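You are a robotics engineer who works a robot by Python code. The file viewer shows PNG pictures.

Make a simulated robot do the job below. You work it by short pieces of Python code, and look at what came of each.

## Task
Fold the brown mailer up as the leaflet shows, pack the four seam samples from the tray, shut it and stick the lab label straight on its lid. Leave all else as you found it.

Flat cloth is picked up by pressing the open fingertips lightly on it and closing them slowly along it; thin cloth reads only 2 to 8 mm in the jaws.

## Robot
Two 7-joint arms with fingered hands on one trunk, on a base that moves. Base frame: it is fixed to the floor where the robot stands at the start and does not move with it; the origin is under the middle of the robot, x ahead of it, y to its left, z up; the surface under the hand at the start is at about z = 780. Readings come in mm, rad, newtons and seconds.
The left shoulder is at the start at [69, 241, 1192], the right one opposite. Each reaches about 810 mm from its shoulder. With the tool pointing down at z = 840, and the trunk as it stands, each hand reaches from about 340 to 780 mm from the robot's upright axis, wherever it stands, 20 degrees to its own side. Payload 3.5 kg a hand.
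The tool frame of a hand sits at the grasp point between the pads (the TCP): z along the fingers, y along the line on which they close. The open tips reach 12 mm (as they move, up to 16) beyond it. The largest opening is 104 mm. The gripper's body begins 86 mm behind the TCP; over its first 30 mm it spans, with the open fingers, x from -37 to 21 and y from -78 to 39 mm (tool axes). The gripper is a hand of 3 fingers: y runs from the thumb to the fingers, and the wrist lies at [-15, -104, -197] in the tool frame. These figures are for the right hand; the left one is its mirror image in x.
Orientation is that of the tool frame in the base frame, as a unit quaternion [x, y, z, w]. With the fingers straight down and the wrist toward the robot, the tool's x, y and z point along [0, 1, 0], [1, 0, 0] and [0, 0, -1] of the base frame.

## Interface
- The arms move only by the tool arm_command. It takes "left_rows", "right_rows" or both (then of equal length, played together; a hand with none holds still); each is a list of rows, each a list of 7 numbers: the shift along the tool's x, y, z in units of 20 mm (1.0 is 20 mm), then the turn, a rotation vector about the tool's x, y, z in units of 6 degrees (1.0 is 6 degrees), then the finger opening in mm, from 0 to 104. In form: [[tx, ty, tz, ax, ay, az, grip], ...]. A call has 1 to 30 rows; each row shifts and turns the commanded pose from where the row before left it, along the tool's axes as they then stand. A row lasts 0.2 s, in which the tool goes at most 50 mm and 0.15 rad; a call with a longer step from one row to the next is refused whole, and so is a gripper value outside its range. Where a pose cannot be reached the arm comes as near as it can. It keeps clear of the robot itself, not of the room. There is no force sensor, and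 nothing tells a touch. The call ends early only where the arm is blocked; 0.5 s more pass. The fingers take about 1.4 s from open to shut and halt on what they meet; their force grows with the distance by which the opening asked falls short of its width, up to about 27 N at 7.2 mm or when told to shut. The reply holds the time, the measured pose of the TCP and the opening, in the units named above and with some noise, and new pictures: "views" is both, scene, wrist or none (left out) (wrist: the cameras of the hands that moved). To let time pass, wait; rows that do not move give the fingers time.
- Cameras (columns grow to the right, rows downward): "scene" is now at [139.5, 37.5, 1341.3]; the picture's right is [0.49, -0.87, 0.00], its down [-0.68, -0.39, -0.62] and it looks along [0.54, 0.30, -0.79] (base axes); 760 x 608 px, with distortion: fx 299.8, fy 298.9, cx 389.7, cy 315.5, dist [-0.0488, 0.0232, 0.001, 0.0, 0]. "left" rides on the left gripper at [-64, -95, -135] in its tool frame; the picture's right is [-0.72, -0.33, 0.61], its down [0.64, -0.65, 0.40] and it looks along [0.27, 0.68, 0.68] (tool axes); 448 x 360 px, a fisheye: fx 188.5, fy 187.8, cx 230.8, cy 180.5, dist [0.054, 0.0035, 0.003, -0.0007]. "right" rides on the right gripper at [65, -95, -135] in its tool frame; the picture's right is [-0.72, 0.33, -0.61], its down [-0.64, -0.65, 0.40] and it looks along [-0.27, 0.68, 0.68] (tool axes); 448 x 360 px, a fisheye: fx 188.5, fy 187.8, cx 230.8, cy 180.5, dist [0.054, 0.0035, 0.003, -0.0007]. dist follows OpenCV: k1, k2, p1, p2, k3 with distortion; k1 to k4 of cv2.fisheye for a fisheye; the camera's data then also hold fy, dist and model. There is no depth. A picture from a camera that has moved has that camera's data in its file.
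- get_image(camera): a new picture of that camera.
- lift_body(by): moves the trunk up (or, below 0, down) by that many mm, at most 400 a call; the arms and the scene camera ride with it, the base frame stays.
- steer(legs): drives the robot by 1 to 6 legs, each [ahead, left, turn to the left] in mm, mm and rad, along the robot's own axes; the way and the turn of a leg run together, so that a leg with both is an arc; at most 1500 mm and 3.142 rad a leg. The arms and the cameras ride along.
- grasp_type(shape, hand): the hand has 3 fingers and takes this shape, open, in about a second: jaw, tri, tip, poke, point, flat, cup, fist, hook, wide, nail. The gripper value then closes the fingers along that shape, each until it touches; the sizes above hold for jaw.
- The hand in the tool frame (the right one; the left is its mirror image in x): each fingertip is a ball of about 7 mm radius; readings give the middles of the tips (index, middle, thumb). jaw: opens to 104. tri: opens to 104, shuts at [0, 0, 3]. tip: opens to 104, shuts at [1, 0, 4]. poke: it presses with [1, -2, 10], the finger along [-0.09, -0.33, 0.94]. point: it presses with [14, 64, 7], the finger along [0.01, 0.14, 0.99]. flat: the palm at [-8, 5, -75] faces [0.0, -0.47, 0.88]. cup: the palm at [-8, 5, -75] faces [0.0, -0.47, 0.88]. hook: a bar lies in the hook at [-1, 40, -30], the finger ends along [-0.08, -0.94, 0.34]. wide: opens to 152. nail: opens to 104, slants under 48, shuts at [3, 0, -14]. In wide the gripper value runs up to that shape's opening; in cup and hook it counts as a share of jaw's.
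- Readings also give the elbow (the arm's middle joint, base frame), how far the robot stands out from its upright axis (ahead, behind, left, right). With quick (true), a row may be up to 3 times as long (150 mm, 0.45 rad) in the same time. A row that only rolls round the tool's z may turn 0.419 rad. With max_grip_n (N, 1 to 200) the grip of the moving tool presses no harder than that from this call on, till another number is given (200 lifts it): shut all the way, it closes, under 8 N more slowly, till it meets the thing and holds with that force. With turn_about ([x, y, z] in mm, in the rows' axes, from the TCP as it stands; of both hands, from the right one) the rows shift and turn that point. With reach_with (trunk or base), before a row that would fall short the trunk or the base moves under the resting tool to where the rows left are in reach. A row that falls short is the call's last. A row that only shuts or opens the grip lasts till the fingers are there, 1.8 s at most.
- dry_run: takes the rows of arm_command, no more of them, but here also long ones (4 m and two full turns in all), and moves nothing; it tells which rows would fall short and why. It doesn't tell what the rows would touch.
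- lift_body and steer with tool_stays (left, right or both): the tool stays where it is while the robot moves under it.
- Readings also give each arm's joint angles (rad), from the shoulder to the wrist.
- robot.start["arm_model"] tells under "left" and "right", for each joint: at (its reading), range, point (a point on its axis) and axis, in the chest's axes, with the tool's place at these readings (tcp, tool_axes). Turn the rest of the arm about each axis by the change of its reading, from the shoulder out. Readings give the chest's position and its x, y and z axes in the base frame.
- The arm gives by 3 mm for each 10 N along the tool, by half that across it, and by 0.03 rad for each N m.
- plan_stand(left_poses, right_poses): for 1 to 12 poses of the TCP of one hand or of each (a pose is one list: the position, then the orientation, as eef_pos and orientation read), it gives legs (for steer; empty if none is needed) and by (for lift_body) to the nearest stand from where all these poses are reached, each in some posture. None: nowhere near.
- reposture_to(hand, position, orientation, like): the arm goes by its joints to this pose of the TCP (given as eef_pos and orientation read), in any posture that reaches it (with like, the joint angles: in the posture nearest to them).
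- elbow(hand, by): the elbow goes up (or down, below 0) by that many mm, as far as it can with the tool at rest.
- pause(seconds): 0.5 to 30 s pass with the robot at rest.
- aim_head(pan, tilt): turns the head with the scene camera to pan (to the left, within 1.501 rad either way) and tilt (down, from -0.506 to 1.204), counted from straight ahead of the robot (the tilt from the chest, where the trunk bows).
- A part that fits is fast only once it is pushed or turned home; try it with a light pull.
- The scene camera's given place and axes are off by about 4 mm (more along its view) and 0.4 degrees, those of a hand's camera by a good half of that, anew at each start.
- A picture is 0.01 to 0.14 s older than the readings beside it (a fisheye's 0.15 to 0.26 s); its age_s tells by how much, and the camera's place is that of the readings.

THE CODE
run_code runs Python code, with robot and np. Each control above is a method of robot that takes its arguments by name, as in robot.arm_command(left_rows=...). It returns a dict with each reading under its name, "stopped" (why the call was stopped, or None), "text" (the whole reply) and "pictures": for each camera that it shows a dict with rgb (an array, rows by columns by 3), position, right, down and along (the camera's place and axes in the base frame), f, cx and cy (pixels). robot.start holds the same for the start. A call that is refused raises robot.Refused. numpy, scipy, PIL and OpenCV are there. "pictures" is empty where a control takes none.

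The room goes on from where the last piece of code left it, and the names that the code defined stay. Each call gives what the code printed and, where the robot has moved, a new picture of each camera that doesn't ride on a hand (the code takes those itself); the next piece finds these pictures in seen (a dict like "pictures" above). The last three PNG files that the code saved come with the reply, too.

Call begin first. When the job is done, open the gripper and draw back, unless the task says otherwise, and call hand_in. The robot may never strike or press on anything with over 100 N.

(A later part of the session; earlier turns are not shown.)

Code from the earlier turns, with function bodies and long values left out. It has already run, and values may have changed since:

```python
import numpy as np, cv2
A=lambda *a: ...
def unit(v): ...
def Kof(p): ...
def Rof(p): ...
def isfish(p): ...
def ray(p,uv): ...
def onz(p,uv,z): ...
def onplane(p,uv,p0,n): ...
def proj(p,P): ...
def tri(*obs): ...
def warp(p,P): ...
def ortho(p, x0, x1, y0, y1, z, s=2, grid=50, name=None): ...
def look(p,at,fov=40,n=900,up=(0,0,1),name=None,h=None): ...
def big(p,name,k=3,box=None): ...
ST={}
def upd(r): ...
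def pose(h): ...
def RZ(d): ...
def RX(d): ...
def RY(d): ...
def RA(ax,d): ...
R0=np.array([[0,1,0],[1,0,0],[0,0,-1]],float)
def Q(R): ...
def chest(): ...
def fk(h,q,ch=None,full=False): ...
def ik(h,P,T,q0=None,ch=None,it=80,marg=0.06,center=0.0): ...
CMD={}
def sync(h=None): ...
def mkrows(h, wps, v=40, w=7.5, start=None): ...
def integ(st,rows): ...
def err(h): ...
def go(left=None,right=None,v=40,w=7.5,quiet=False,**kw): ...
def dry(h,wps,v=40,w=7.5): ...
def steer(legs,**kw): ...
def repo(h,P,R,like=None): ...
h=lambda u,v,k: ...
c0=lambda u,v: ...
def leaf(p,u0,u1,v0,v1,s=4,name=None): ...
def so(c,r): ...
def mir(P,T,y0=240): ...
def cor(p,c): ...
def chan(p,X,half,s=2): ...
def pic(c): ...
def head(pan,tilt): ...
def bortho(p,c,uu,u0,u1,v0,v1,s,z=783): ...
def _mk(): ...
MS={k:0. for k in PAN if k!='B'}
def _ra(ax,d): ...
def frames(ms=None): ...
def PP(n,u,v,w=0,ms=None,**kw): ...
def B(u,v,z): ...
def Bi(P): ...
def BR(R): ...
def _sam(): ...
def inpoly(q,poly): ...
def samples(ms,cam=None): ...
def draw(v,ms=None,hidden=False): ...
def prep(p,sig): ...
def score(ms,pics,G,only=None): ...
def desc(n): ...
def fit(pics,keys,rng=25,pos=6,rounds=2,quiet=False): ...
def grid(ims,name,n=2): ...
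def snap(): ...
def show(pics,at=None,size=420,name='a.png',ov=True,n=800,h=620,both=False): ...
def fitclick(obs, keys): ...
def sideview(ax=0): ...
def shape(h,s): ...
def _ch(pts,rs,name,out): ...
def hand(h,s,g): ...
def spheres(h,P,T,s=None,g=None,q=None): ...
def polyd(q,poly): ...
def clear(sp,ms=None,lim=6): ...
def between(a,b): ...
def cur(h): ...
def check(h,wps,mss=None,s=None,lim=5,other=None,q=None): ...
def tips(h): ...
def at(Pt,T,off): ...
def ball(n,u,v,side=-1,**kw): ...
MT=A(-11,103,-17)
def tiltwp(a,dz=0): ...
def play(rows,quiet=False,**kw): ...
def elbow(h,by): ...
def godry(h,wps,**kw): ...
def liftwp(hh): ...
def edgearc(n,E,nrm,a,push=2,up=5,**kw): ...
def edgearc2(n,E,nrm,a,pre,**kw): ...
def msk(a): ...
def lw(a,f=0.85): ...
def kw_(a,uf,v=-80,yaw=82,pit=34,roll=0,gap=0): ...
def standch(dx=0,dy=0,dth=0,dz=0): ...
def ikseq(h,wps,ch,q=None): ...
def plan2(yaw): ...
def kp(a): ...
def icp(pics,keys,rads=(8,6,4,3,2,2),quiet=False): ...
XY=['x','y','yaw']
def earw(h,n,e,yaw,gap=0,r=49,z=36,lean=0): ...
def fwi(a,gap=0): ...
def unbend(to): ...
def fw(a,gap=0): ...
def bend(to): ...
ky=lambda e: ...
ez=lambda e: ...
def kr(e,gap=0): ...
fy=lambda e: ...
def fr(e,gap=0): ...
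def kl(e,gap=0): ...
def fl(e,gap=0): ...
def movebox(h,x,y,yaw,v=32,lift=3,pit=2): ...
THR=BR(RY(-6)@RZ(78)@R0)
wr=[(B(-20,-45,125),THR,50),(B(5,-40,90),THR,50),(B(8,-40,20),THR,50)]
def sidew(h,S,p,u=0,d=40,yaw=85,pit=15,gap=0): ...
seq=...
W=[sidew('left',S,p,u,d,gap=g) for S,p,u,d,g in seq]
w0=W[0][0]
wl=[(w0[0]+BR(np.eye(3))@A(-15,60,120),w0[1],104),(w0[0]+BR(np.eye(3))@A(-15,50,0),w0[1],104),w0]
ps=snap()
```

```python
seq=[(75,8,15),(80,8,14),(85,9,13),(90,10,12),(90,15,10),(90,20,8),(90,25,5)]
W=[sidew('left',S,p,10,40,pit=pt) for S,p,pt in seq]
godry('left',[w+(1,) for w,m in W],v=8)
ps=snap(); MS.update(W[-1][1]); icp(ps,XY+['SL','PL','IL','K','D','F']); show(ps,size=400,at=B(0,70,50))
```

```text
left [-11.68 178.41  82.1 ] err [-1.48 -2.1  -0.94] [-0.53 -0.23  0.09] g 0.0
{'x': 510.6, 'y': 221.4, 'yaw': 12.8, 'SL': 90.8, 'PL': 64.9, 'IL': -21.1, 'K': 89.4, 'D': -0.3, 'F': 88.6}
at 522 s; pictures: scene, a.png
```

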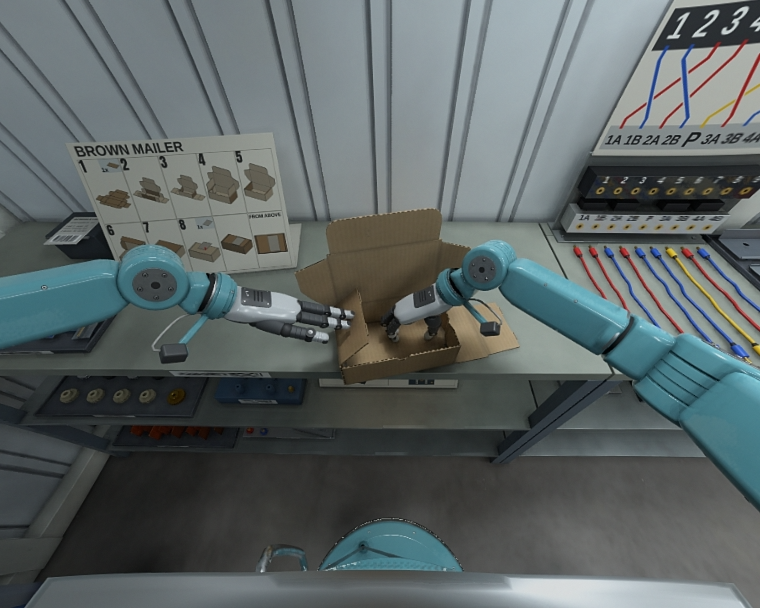

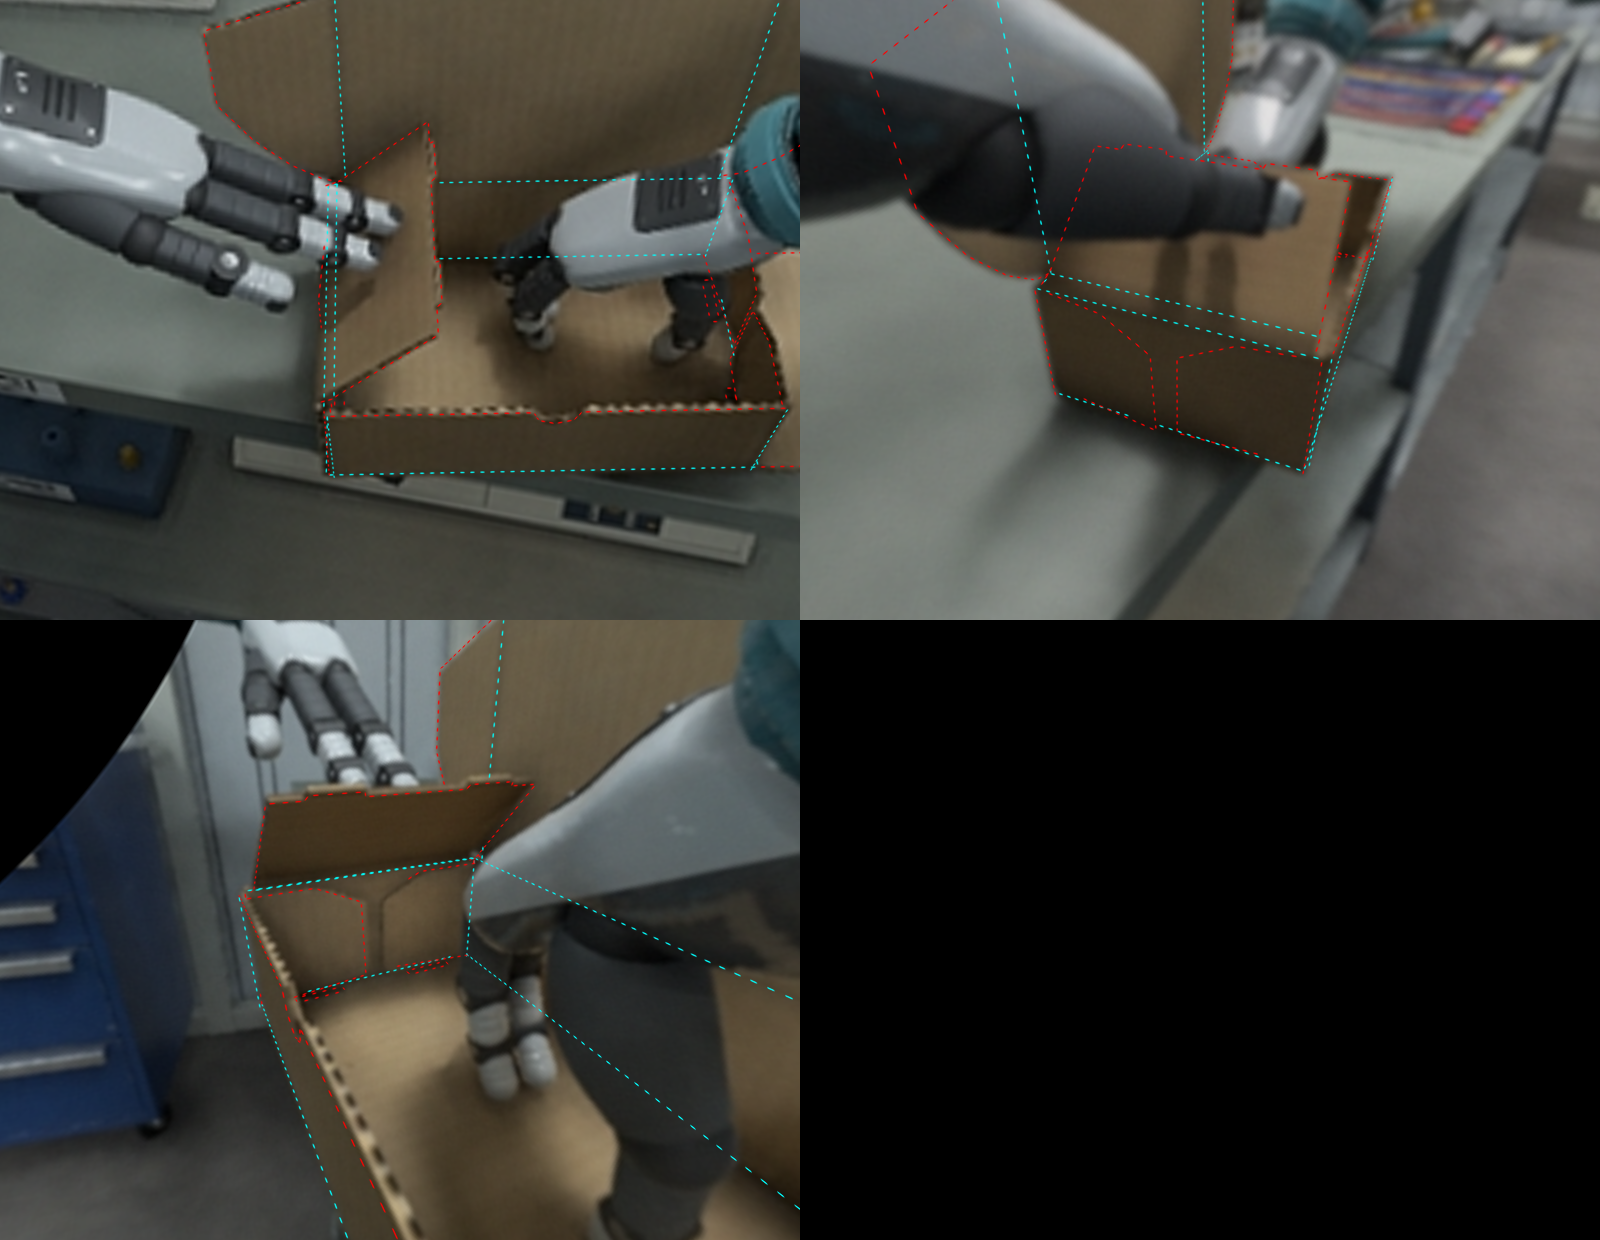

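```python
_fr0=frames
def frames(ms=None):
    ms=dict(ms or MS)
    for n in 'LR':
        if ms['I'+n] is None: ms['I'+n]=ms['P'+n]
    return _fr0(ms)
MS.update(IL=None,IR=None,PL=22,KL=90,FL=90)
seq=[(90,30,2),(90,35,-1),(90,40,-4),(90,44,-7),(90,48,-10),(90,52,-13),(89,56,-16),(88,60,-19)]
W=[sidew('left',S,p,10,40,pit=pt) for S,p,pt in seq]
check('left',[w for w,m in W[3::2]],[m for w,m in W[3::2]],lim=5)
godry('left',[w+(1,) for w,m in W],v=6)
ps=snap(); MS.update(SL=88,PL=60); icp(ps,XY+['SL','PL','K','F']); show(ps,size=360,at=B(0,70,40))
```

```text
0  {'itip-IL': 4.5, 'mtip-IL': 0.0} (44.5, 'mtip', 'middle')
1  {'itip-IL': 3.3, 'mtip-IL': -0.0} (38.3, 'mtip', 'middle')
2  {'itip-IL': 2.3, 'mtip-IL': 0.0} (39.8, 'mtip', 'middle')
left [ -9.66 164.64  81.7 ] err [ 0.71 -1.88  1.62] [-0.31 -0.33 -0.14] g 0.0
{'x': 510.8, 'y': 221.6, 'yaw': 12.9, 'SL': 83.3, 'PL': 62.9, 'K': 89.6, 'F': 88.4}
at 525 s; pictures: scene, a.png
```

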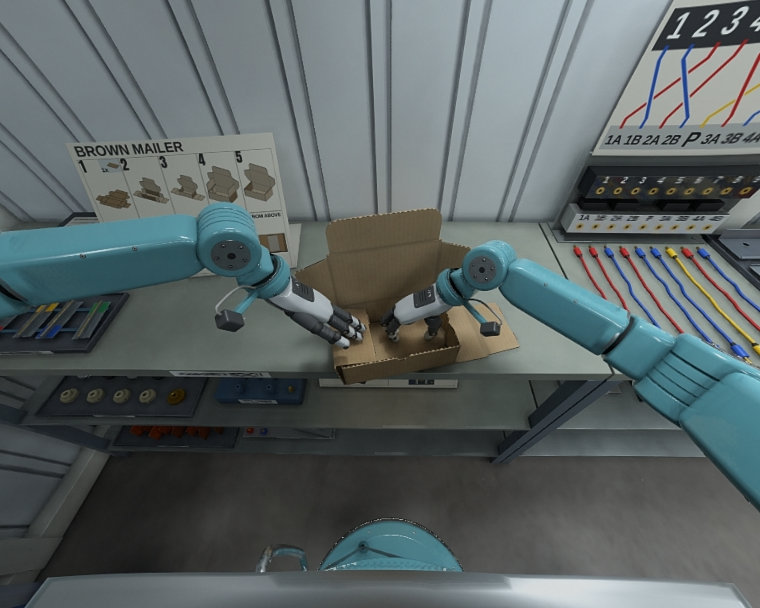

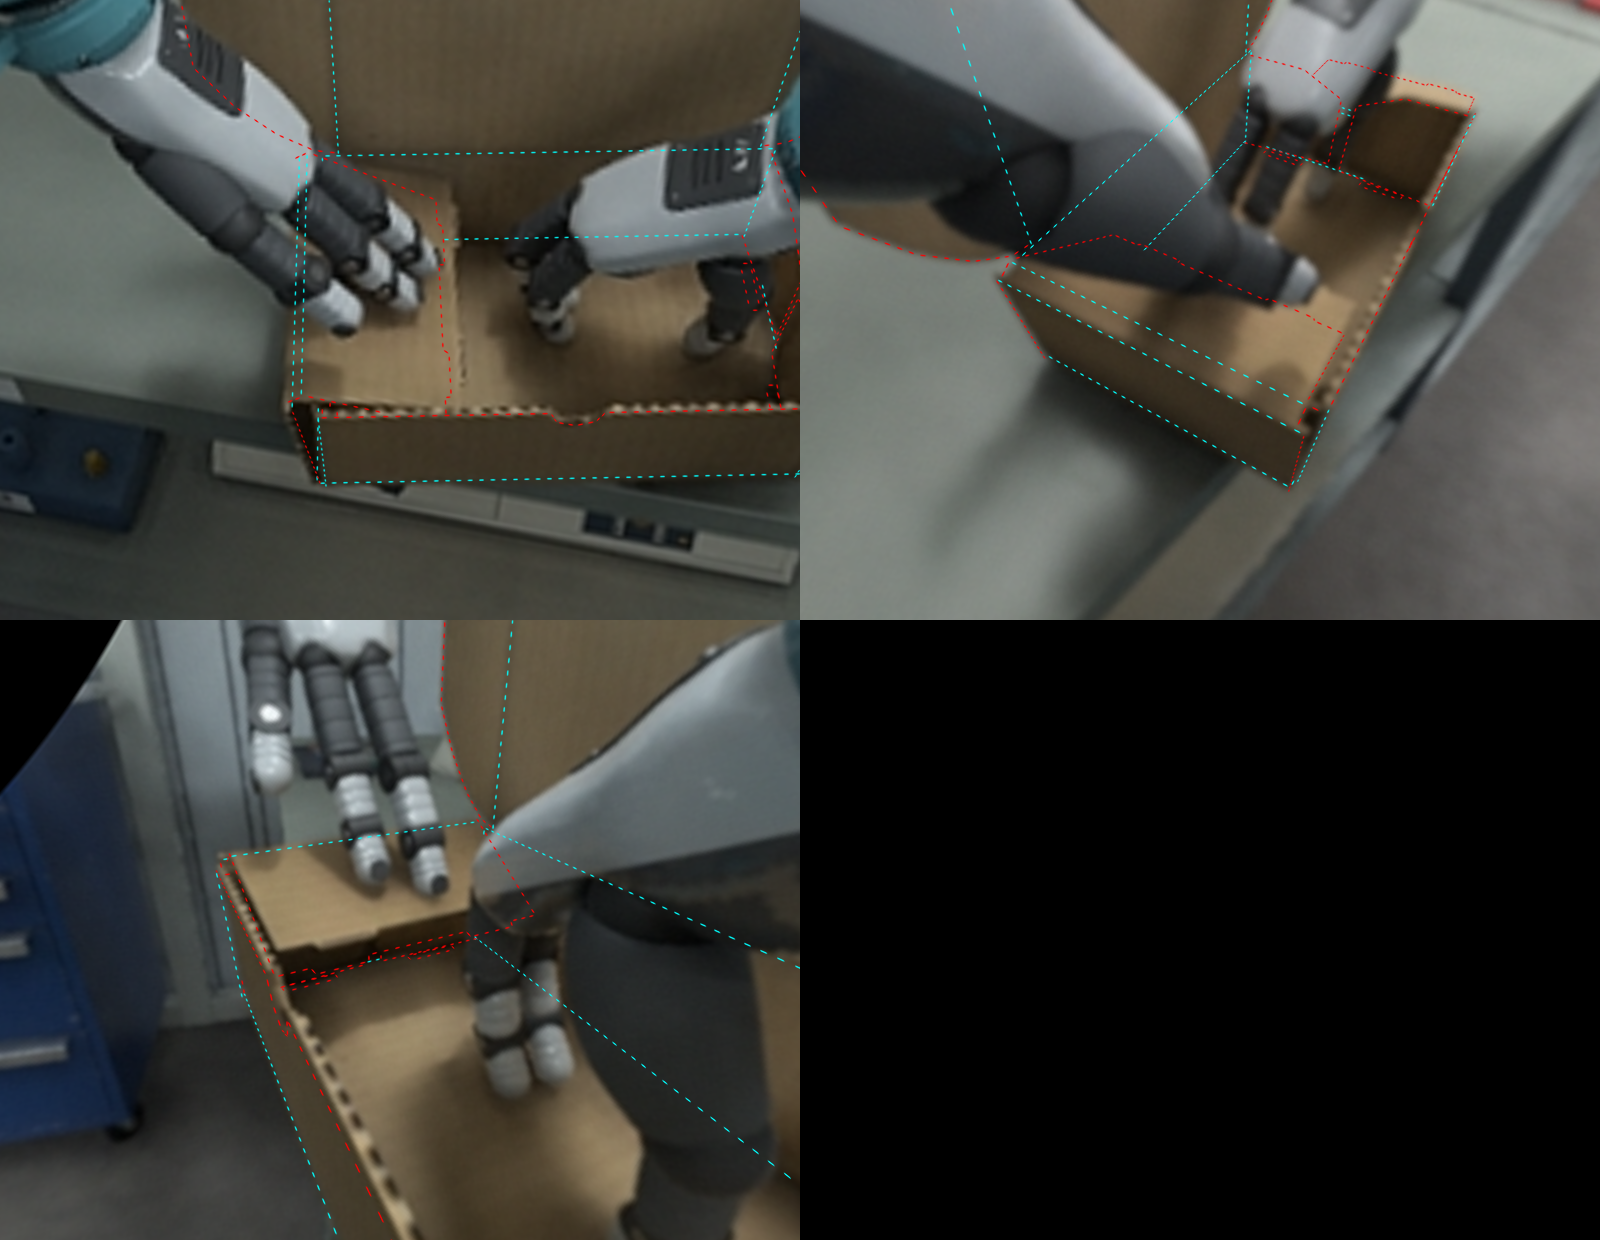

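```python
ps=snap()
show(ps,ov=False)
print(pose('left'),pose('right'))
print(Bi(tips('left')),Bi(tips('right')))
import dis
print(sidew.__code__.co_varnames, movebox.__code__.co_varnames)
```

```text
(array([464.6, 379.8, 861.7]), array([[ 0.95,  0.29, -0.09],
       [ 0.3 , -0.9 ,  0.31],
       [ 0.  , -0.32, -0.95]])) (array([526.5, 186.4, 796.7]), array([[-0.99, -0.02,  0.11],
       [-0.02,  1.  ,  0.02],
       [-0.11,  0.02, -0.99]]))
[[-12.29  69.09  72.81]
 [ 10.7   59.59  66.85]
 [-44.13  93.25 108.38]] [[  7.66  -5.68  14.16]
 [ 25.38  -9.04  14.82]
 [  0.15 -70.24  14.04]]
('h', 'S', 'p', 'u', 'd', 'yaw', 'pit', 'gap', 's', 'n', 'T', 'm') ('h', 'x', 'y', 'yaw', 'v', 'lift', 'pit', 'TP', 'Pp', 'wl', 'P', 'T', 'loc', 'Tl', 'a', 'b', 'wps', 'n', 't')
at 525 s; pictures: scene, a.png
```

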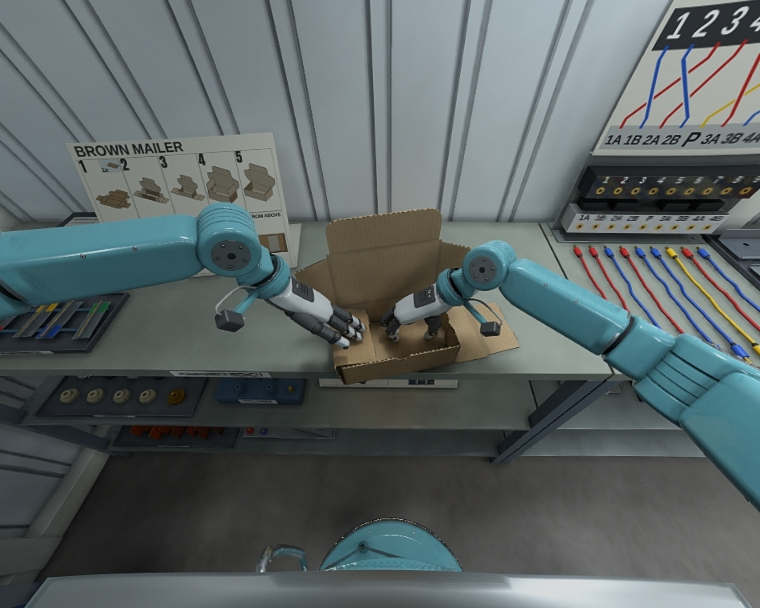

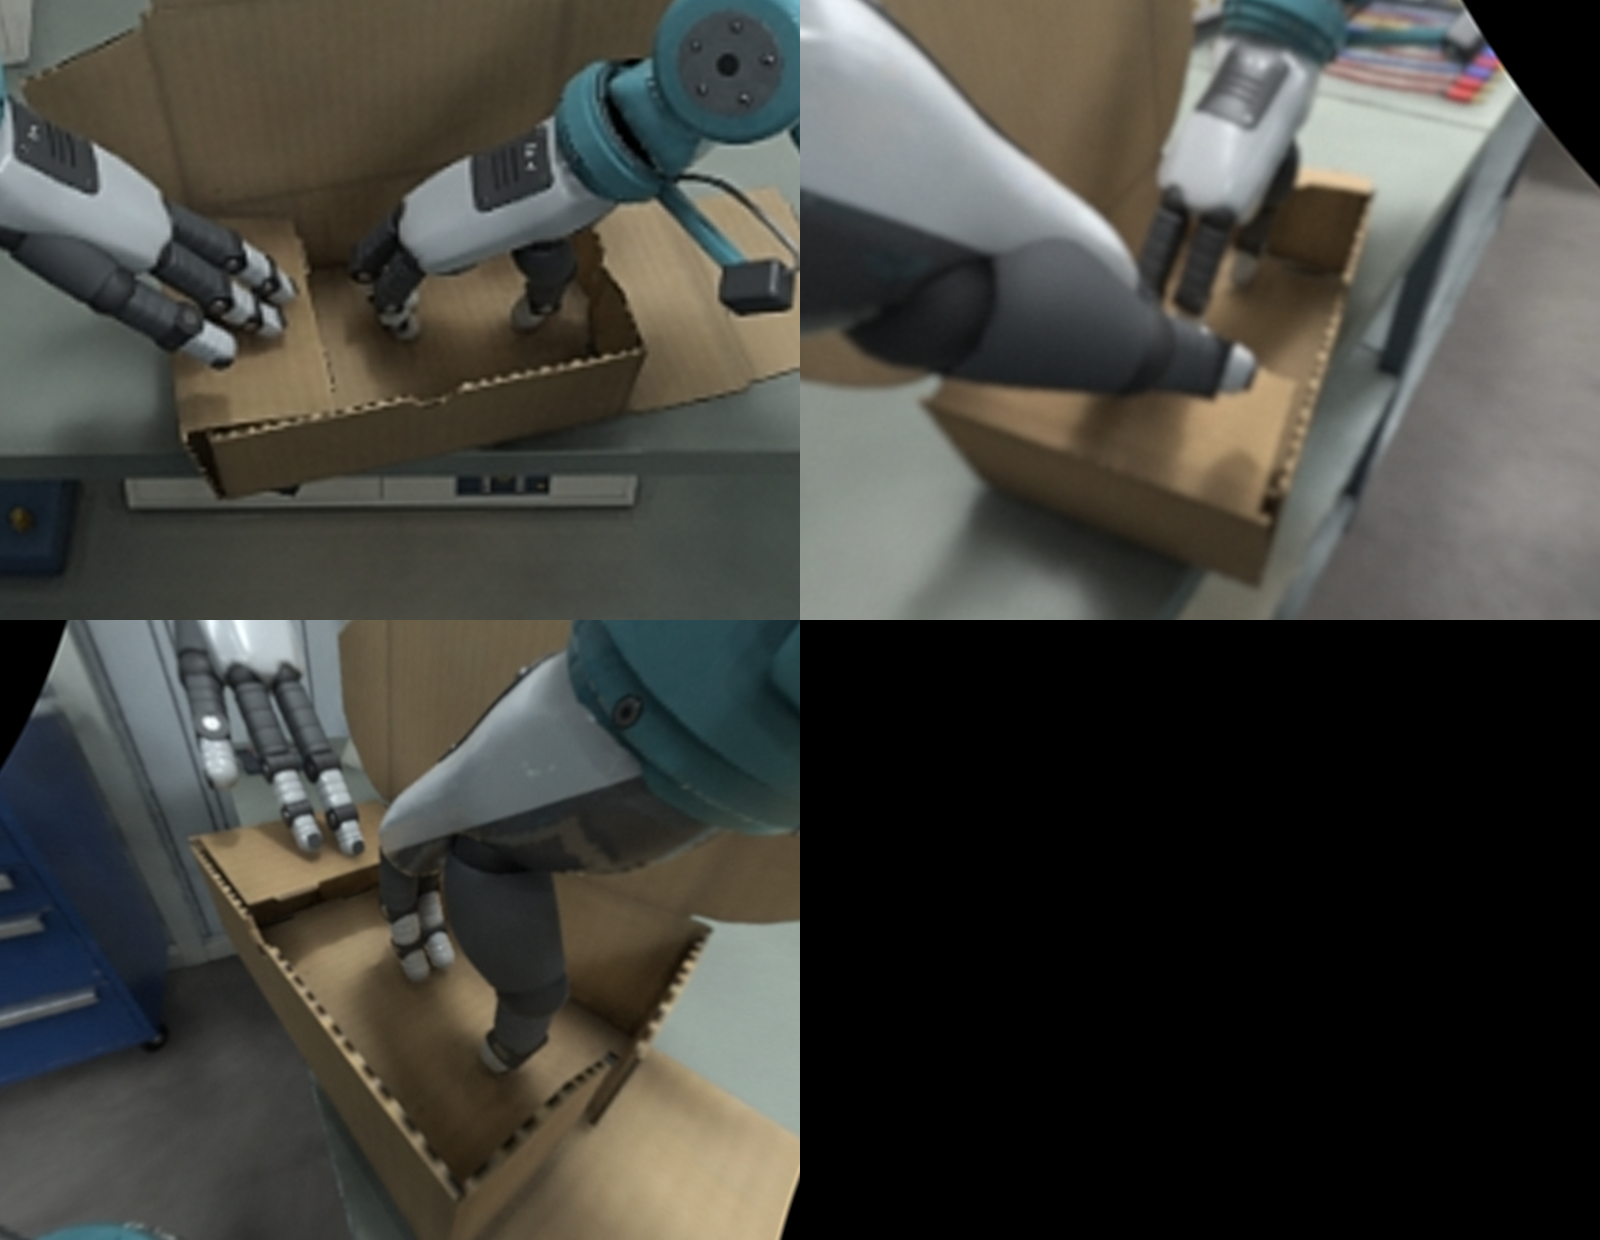

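```python
MS['PL']=53
icp(ps,['SL','PL'],rads=(5,3,2))
P,T=CMD['left']
wps=[(P+BR(np.eye(3))@A(0,10,25),T),(P+BR(np.eye(3))@A(0,45,70),T),(P+BR(np.eye(3))@A(0,110,100),T)]
check('left',wps)
godry('left',wps,v=20)
ps=snap()
fit(ps,['SL','PL'],rng=35)
show(ps)
```

```text
{'SL': 83.4, 'PL': 54.6}
0  {} (55.9, 'mtip', 'middle')
1  {} (106.8, 'mtip', 'middle')
2  {} (177.6, 'mtip', 'palm')
left [-11.41 276.93 180.  ] err [-1.57  0.01 -0.08] [ 0.03 -0.18 -0.  ] g 0.0
{'SL': 63.1, 'PL': 35.3}
at 528 s; pictures: scene, a.png
```

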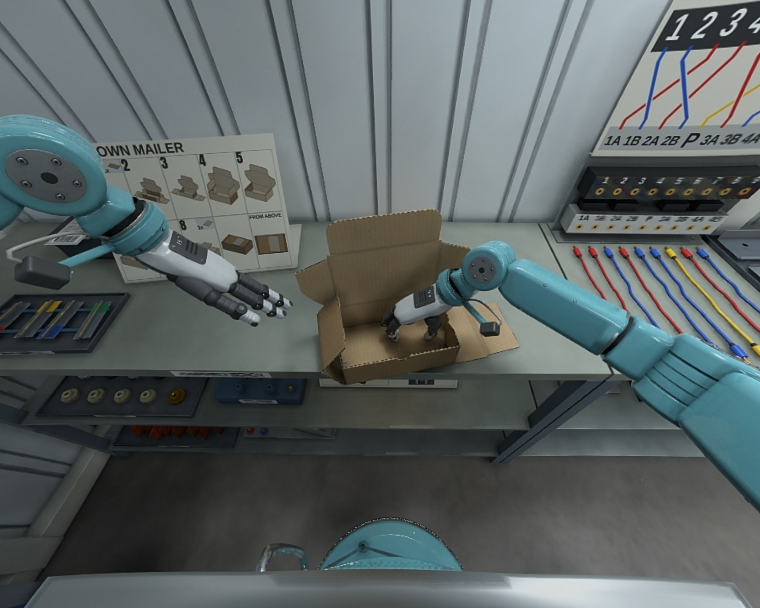

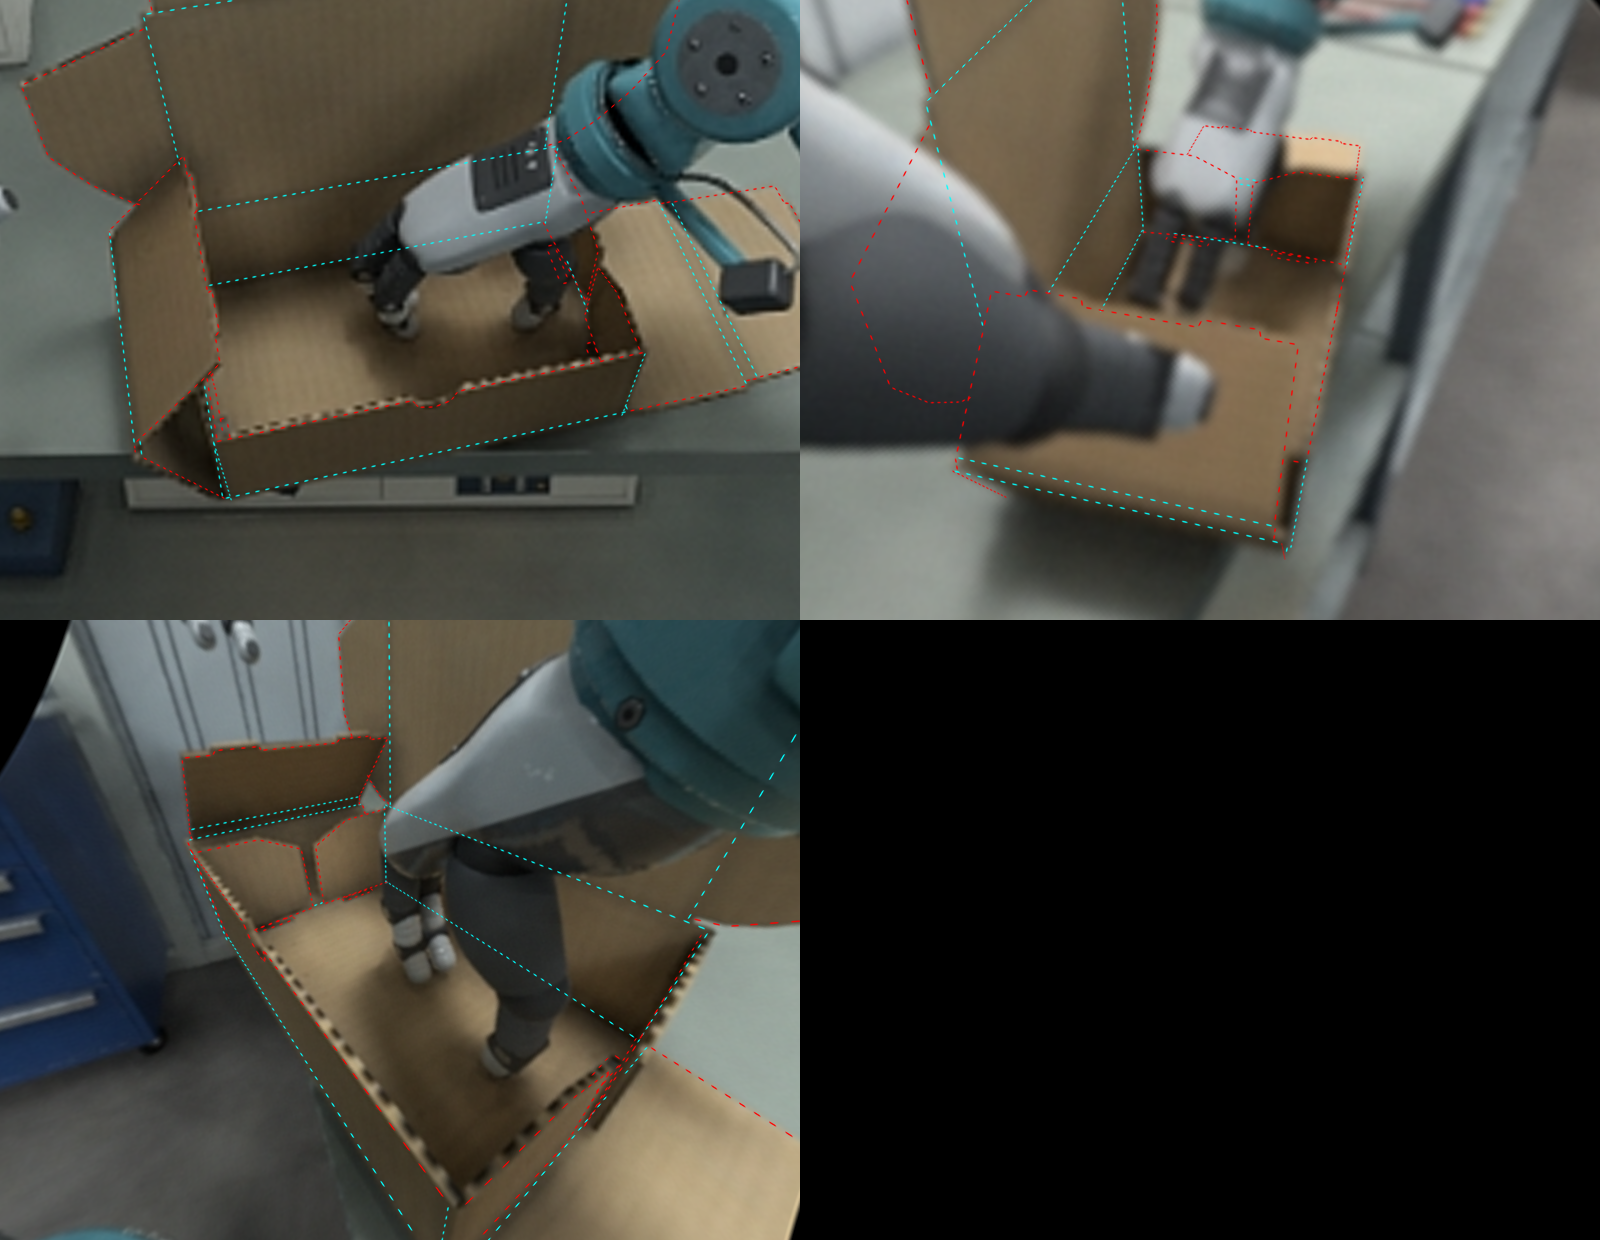

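```python
icp(ps,XY+['SL','PL','F','K','FL','KL'],rads=(4,3,2))
shape('left','jaw')
src='''
def rollw(h,S,p,d,zt=45,u=0,pit=None,g=None,dg=0,gap=0,yaw=90):
    s=1 if h=='left' else -1; n='L' if s>0 else 'R'; m={'S'+n:S,'P'+n:p}
    f=PP('I'+n,u,s*(184+d),-8.8-gap,**m); t=PP('S'+n,u,s*(108.5+zt),-8.8,**m)
    e=Bi(f)-Bi(t)
    if pit is None: pit=np.degrees(np.arctan2(e[2],-s*e[1]))
    if g is None: g=(-s*e[1]*np.cos(np.radians(pit))+e[2]*np.sin(np.radians(pit)))-14.5
    T=BR(RZ(-s*yaw)@RY(-pit)@R0)
    P=f-T@A(2.5*s,g/2+7,3.5)
    return (P,T,float(np.clip(g+dg,0,104))),m
'''
exec(src); open('lib8.py','w').write(src)
seq=[rollw('left',63,35,40,pit=40,g=66,gap=30),rollw('left',63,35,40,pit=40,g=66,gap=3),rollw('left',75,38,40,pit=42,g=62),rollw('left',85,42,40,pit=40,g=56),rollw('left',90,45,40),rollw('left',90,52,40),rollw('left',90,60,40),rollw('left',90,68,40,zt=43),rollw('left',90,75,38,zt=40,pit=2),rollw('left',90,82,36,zt=38,pit=0),rollw('left',90,90,34,zt=36,pit=0)]
for (P,T,g),m in seq: print(m,Bi(P),round(g,1),np.degrees(np.arcsin(T[2,1])).round(1),'thumb',Bi(P+T@A(0,-g/2-7.5,3)))
check('left',[s[0] for s in seq],[s[1] for s in seq],lim=4)
print(dry('left',[s[0] for s in seq]))
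```

```text
{'x': 510.0, 'y': 220.8, 'yaw': 12.8, 'SL': 62.5, 'PL': 35.6, 'F': 88.3, 'K': 89.5, 'FL': 89.6, 'KL': 86.8}
left jaw 100.0 [[-6.5, 60.2, 2.3], [10.6, 61.5, 4.8], [-11.2, -51.8, 4.4]]
{'SL': 63, 'PL': 35} [ -2.5  172.32 102.4 ] 66.0 40.0 thumb [ -2.5  201.41  74.07]
{'SL': 63, 'PL': 35} [ -2.5  152.57  83.99] 66.0 40.0 thumb [ -2.5  181.67  55.66]
{'SL': 75, 'PL': 38} [ -2.5  123.03  78.55] 62.0 42.0 thumb [ -2.5  149.64  50.56]
{'SL': 85, 'PL': 42} [ -2.5  101.39  71.89] 56.0 40.0 thumb [ -2.5  126.65  46.77]
{'SL': 90, 'PL': 45} [-2.5  92.02 68.28] 51.1 34.4 thumb [ -2.5  117.58  47.11]
{'SL': 90, 'PL': 52} [-2.5  90.75 63.21] 47.1 25.4 thumb [ -2.5  117.51  47.15]
{'SL': 90, 'PL': 60} [-2.5  90.79 57.33] 41.7 14.8 thumb [ -2.5  117.43  47.18]
{'SL': 90, 'PL': 68} [-2.5  92.48 50.78] 35.6 5.9 thumb [ -2.5  117.35  45.2 ]
{'SL': 90, 'PL': 75} [-2.5  95.84 45.89] 28.2 2.0 thumb [ -2.5  117.32  42.14]
{'SL': 90, 'PL': 82} [-2.5  99.75 42.06] 20.1 0.0 thumb [ -2.5  117.3   39.06]
{'SL': 90, 'PL': 90} [ -2.5 104.5  39.2] 10.6 0.0 thumb [ -2.5 117.3  36.2]
0  {} (129.6, 'mtip', 'middle')
1  {'itip-IL': 2.9, 'mtip-IL': 3.2} (104.0, 'mtip', 'middle')
2  {'itip-IL': -0.5, 'mtip-IL': 0.3} (77.4, 'mtip', 'middle')
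3  {'itip-IL': -0.8, 'mtip-IL': 0.3} (55.7, 'mtip', 'middle')
4  {'ttip-FL': 3.9, 'ttip-KL': 3.1, 'ttip-SL': -0.1, 'itip-IL': -1.0, 'mtip-IL': 0.4} (44.5, 'mtip', 'middle')
5  {'ttip-FL': 3.8, 'ttip-KL': 2.9, 'ttip-SL': -0.2, 'itip-IL': -1.0, 'mtip-IL': 0.3} (39.4, 'mtip', 'middle')
6  {'ttip-FL': 3.6, 'ttip-KL': 2.9, 'ttip-SL': -0.4, 'itip-IL': -1.1, 'mtip-IL': 0.2} (35.8, 'middle', 'middle')
7  {'ttip-FL': 3.5, 'ttip-KL': 2.8, 'ttip-SL': -0.4, 'itip-IL': -1.1, 'mtip-IL': 0.1} (33.4, 'middle', 'middle')
8  {'ttip-FL': 3.5, 'ttip-KL': 2.7, 'ttip-SL': -0.5, 'itip-IL': -1.1, 'mtip-IL': -0.2} (35.0, 'middle', 'middle')
9  {'ttip-FL': 3.4, 'ttip-KL': 2.7, 'ttip-SL': -0.5, 'itip-IL': -1.1, 'mtip-IL': -0.4} (37.5, 'middle', 'middle')
10  {'ttip-FL': 3.4, 'itip-FL': 2.9, 'ttip-KL': 2.7, 'ttip-SL': -0.5, 'mtip-IL': -0.8, 'itip-IL': -1.0, 'index-IL': 3.6} (44.0, 'middle', 'middle')
every row is in reach
left fingertips at the last pose, as now bent (base frame): [[491.0, 262.0, 816.0], [508.0, 264.0, 814.0], [463.0, 371.0, 814.0]]
at 529 s; pictures: scene
```

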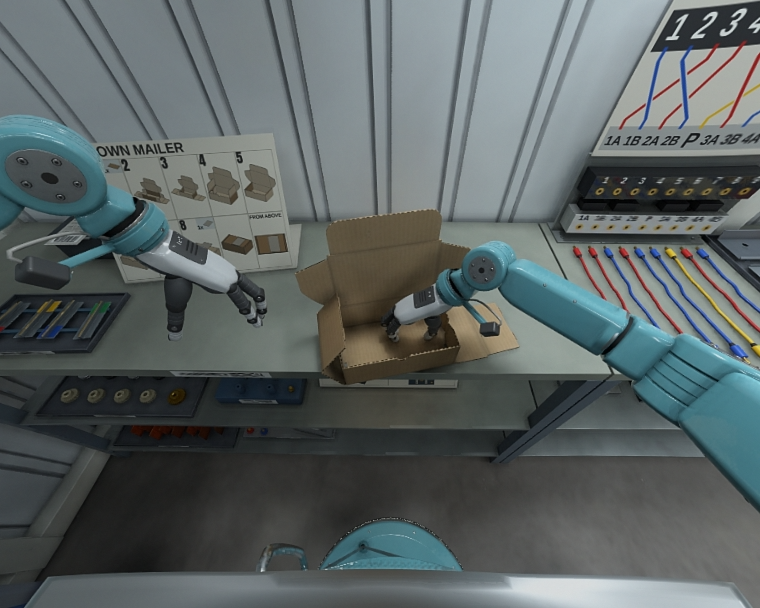

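```python
W=[s[0] for s in seq]
go(left=[W[0]],v=30)
print(ST['left_fingertips'])
go(left=[W[1]+(3,),W[2]+(4,),W[3]+(4,),W[4]+(3,),W[5]+(3,),W[6]+(3,)],v=15,w=4)
ps=snap(); MS.update(SL=90,PL=60)
icp(ps,XY+['SL','PL'],rads=(5,3,2))
print(Bi(tips('left')))
show(ps,at=B(0,60,40),size=300)
```

```text
left [ -4.51 172.78 101.7 ] err [-2.06  0.   -0.7 ] [-0.17  0.11 -0.05] g 65.1
[[-5.9, 38.2, 4.1], [10.7, 39.6, 4.1], [0.2, -39.2, 3.8]]
left [-2.41 91.48 56.6 ] err [-0.07  0.7  -0.73] [ 0.14 -0.13  0.28] g 39.6
{'x': 510.0, 'y': 220.4, 'yaw': 12.9, 'SL': 91.4, 'PL': 58.3}
[[ -8.11  65.99  59.05]
 [  8.88  65.11  61.  ]
 [ -1.91 118.59  46.29]]
at 536 s; pictures: scene, a.png
```

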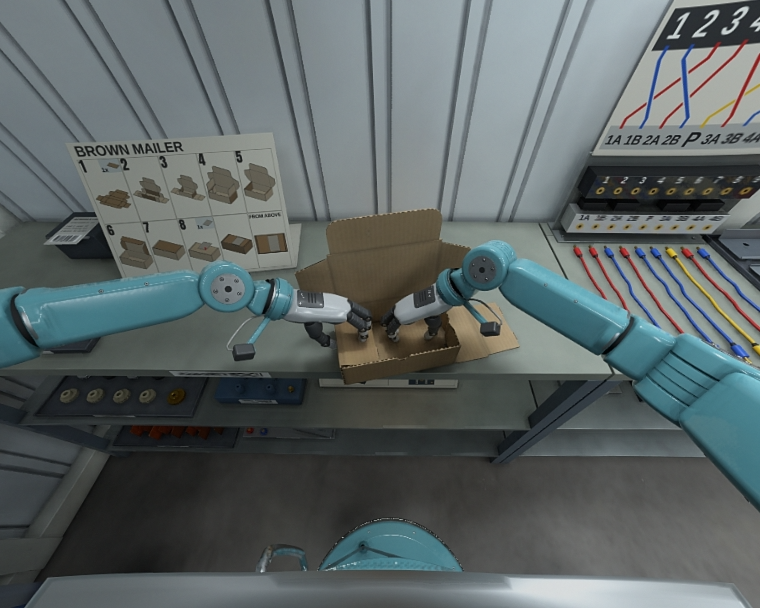

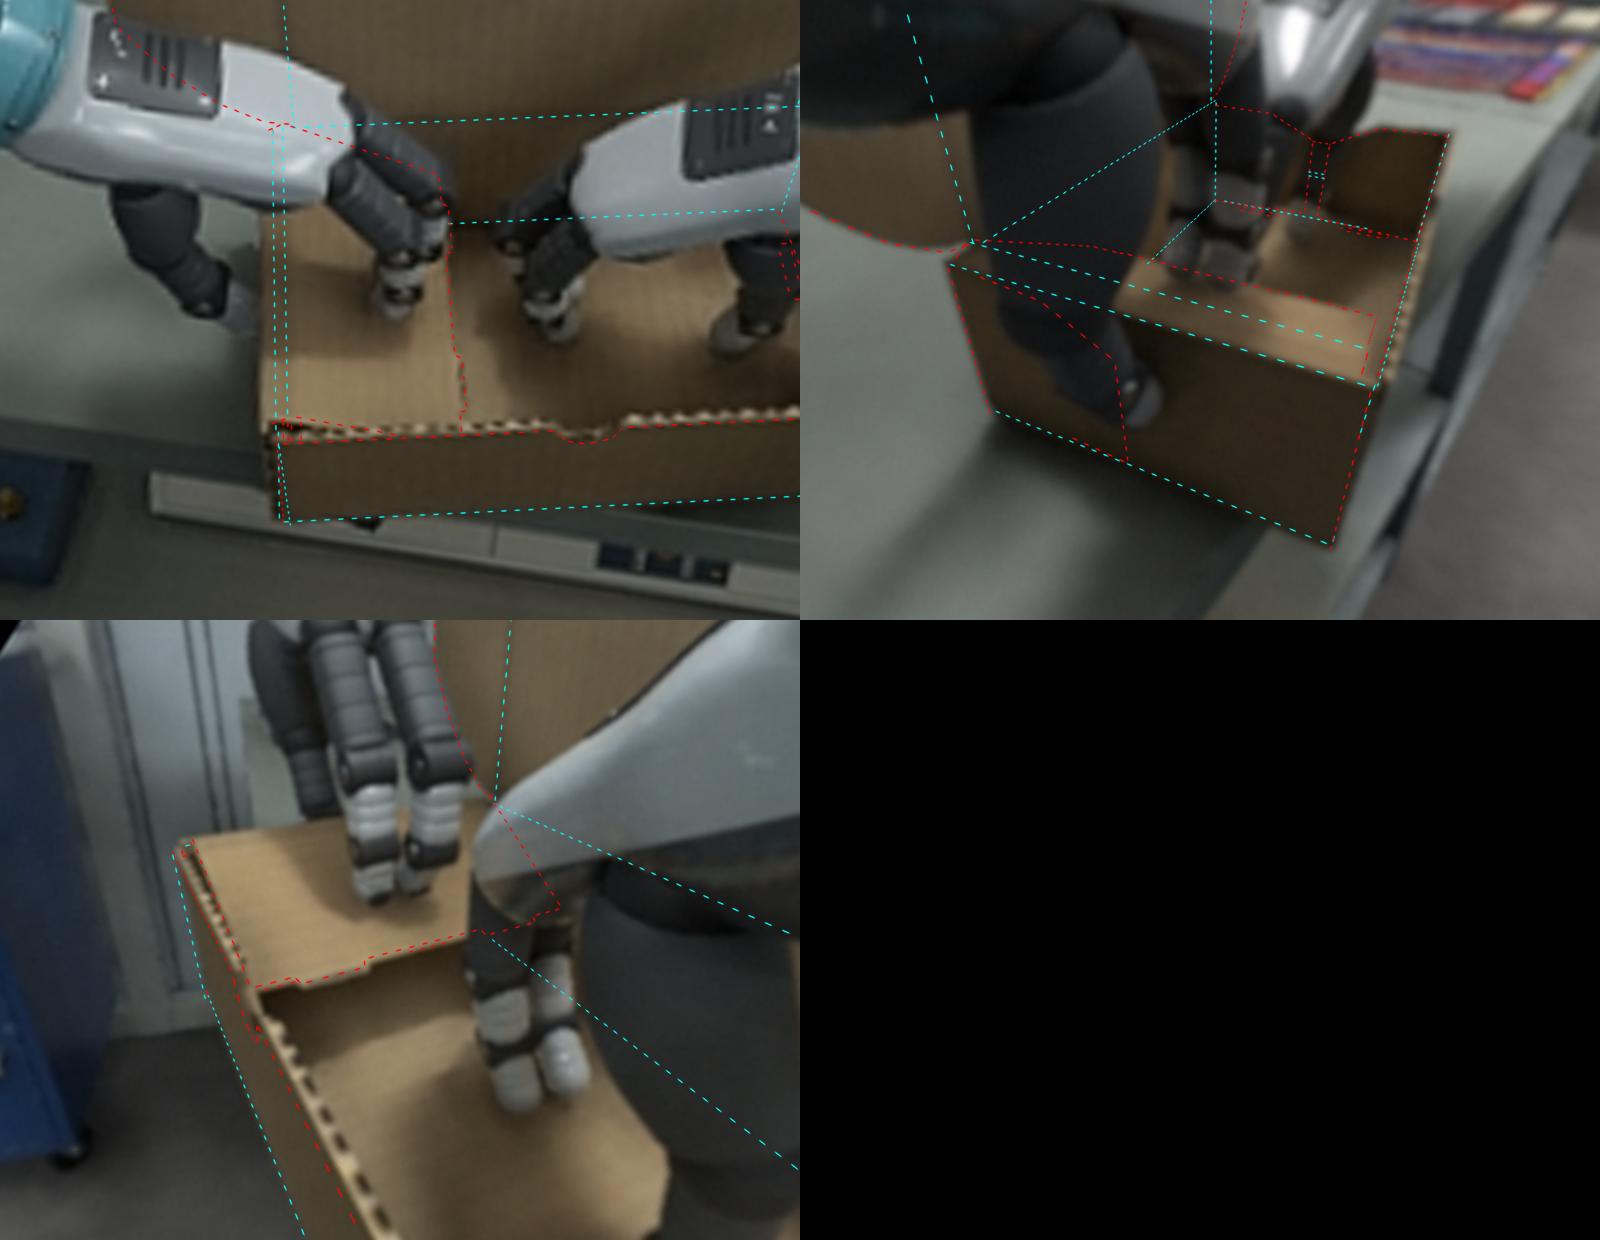

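```python
go(left=[W[7]+(2,),W[8]+(2,),W[9]+(2,)],v=15,w=4)
ps=snap(); MS.update(SL=90,PL=82)
print(Bi(tips('left')))
show(ps,at=B(0,80,30),size=240,ov=False)
```

```text
left [-3.07 99.9  41.  ] err [-0.58 -0.44 -1.06] [ 0.04 -0.34  0.14] g 28.9
[[ -9.81  79.69  37.67]
 [  8.2   77.92  37.58]
 [ -2.99 118.7   38.59]]
at 539 s; pictures: scene, a.png
```

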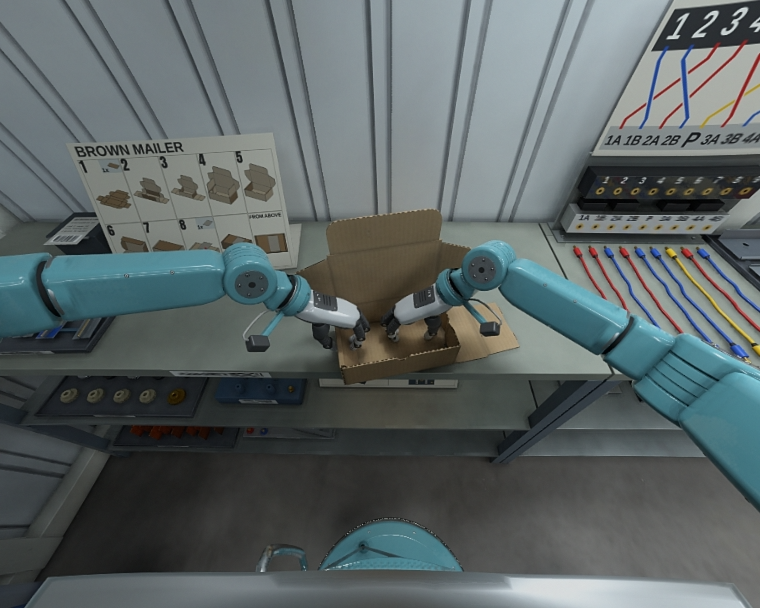

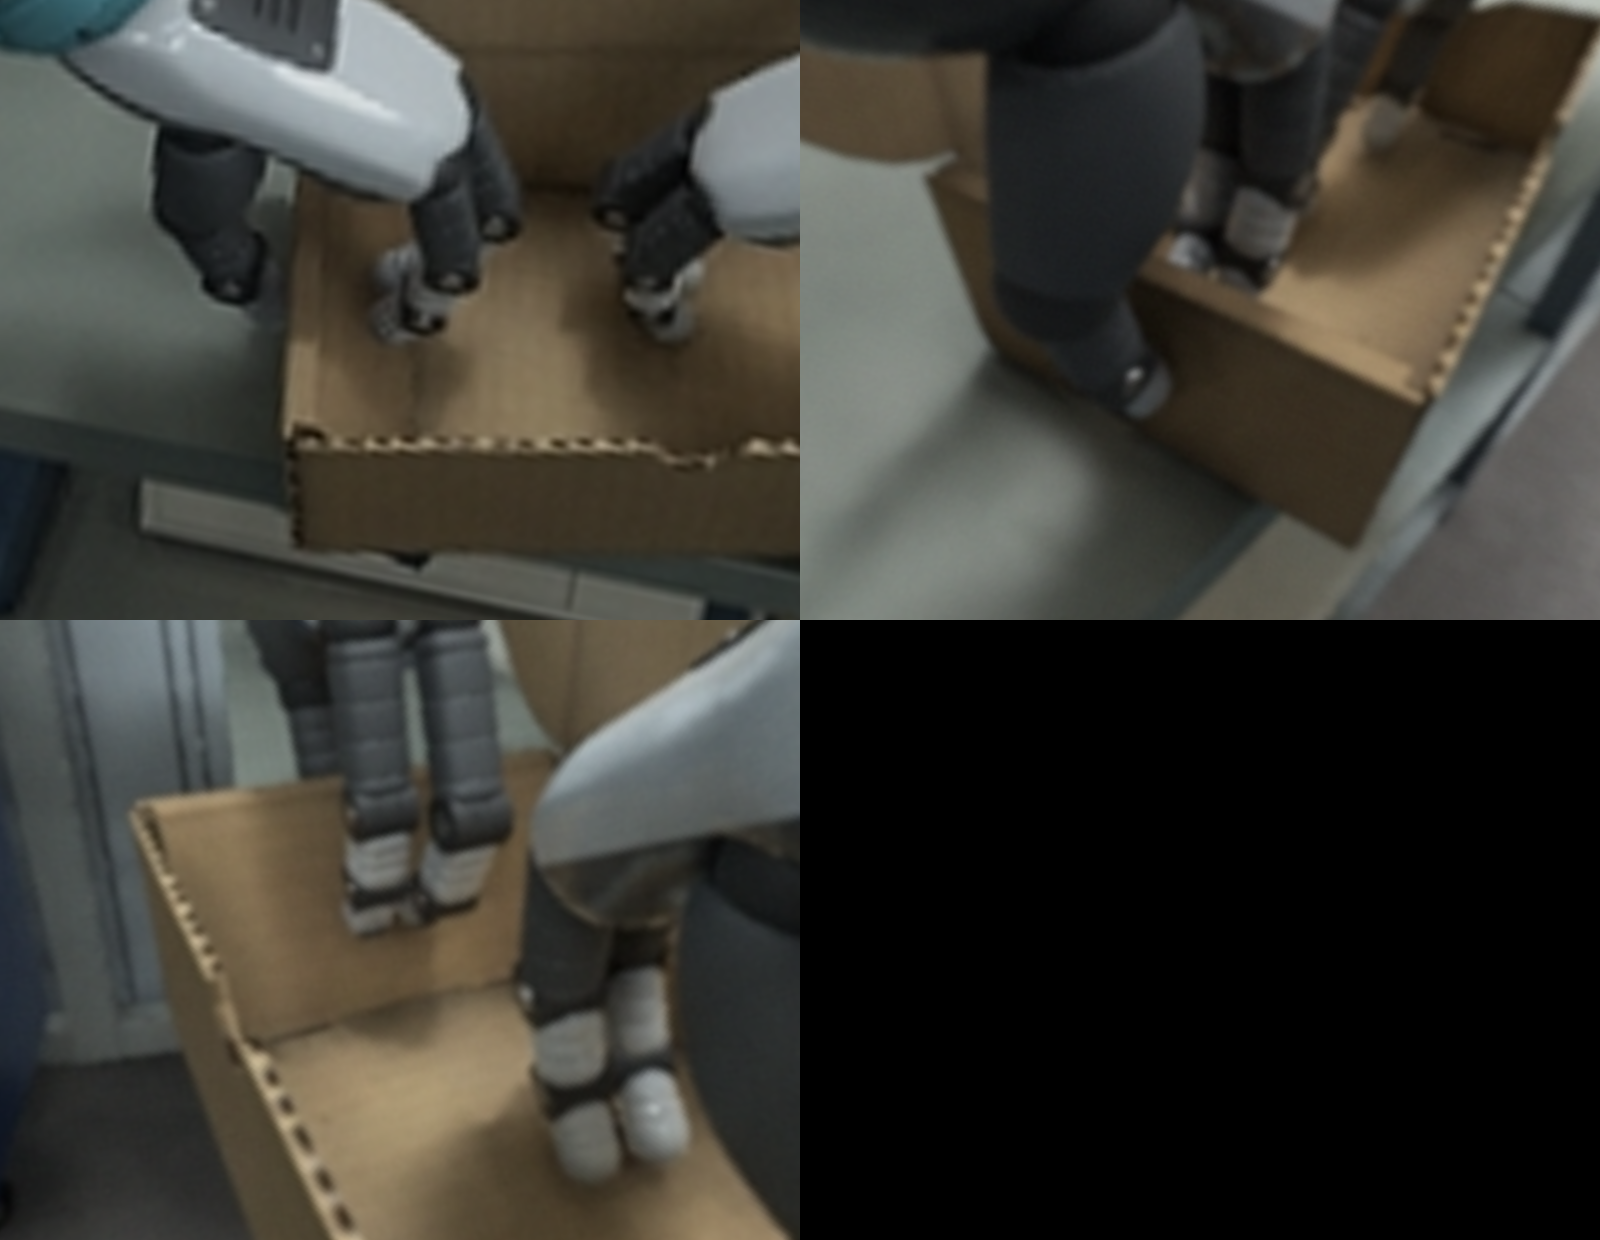

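```python
upd(robot.pause(seconds=0.5)); print(ST['left_grip_width'],ST['left_fingertips'],Bi(tips('left')),err('left'))
ps=snap()
MS.update(SL=90,PL=78); 
fit(ps,['PL'],rng=10)
icp(ps,XY+['SL','PL'],rads=(3,2,2))
show([ps[0],ps[2]],at=B(-20,80,30),size=180,both=True)
```

```text
20.9 [[-5.9, 15.3, 3.5], [10.8, 15.8, 3.3], [-0.5, -16.0, 1.8]] [[ -8.18  84.21  37.88]
 [  8.52  83.75  38.18]
 [ -2.85 115.53  39.59]] (array([ 0.22, -0.64, -0.66]), array([ 0.04, -0.34,  0.14]))
{'PL': 71.3}
{'x': 510.0, 'y': 220.2, 'yaw': 12.9, 'SL': 91.3, 'PL': 69.4}
at 540 s; pictures: scene, a.png
```

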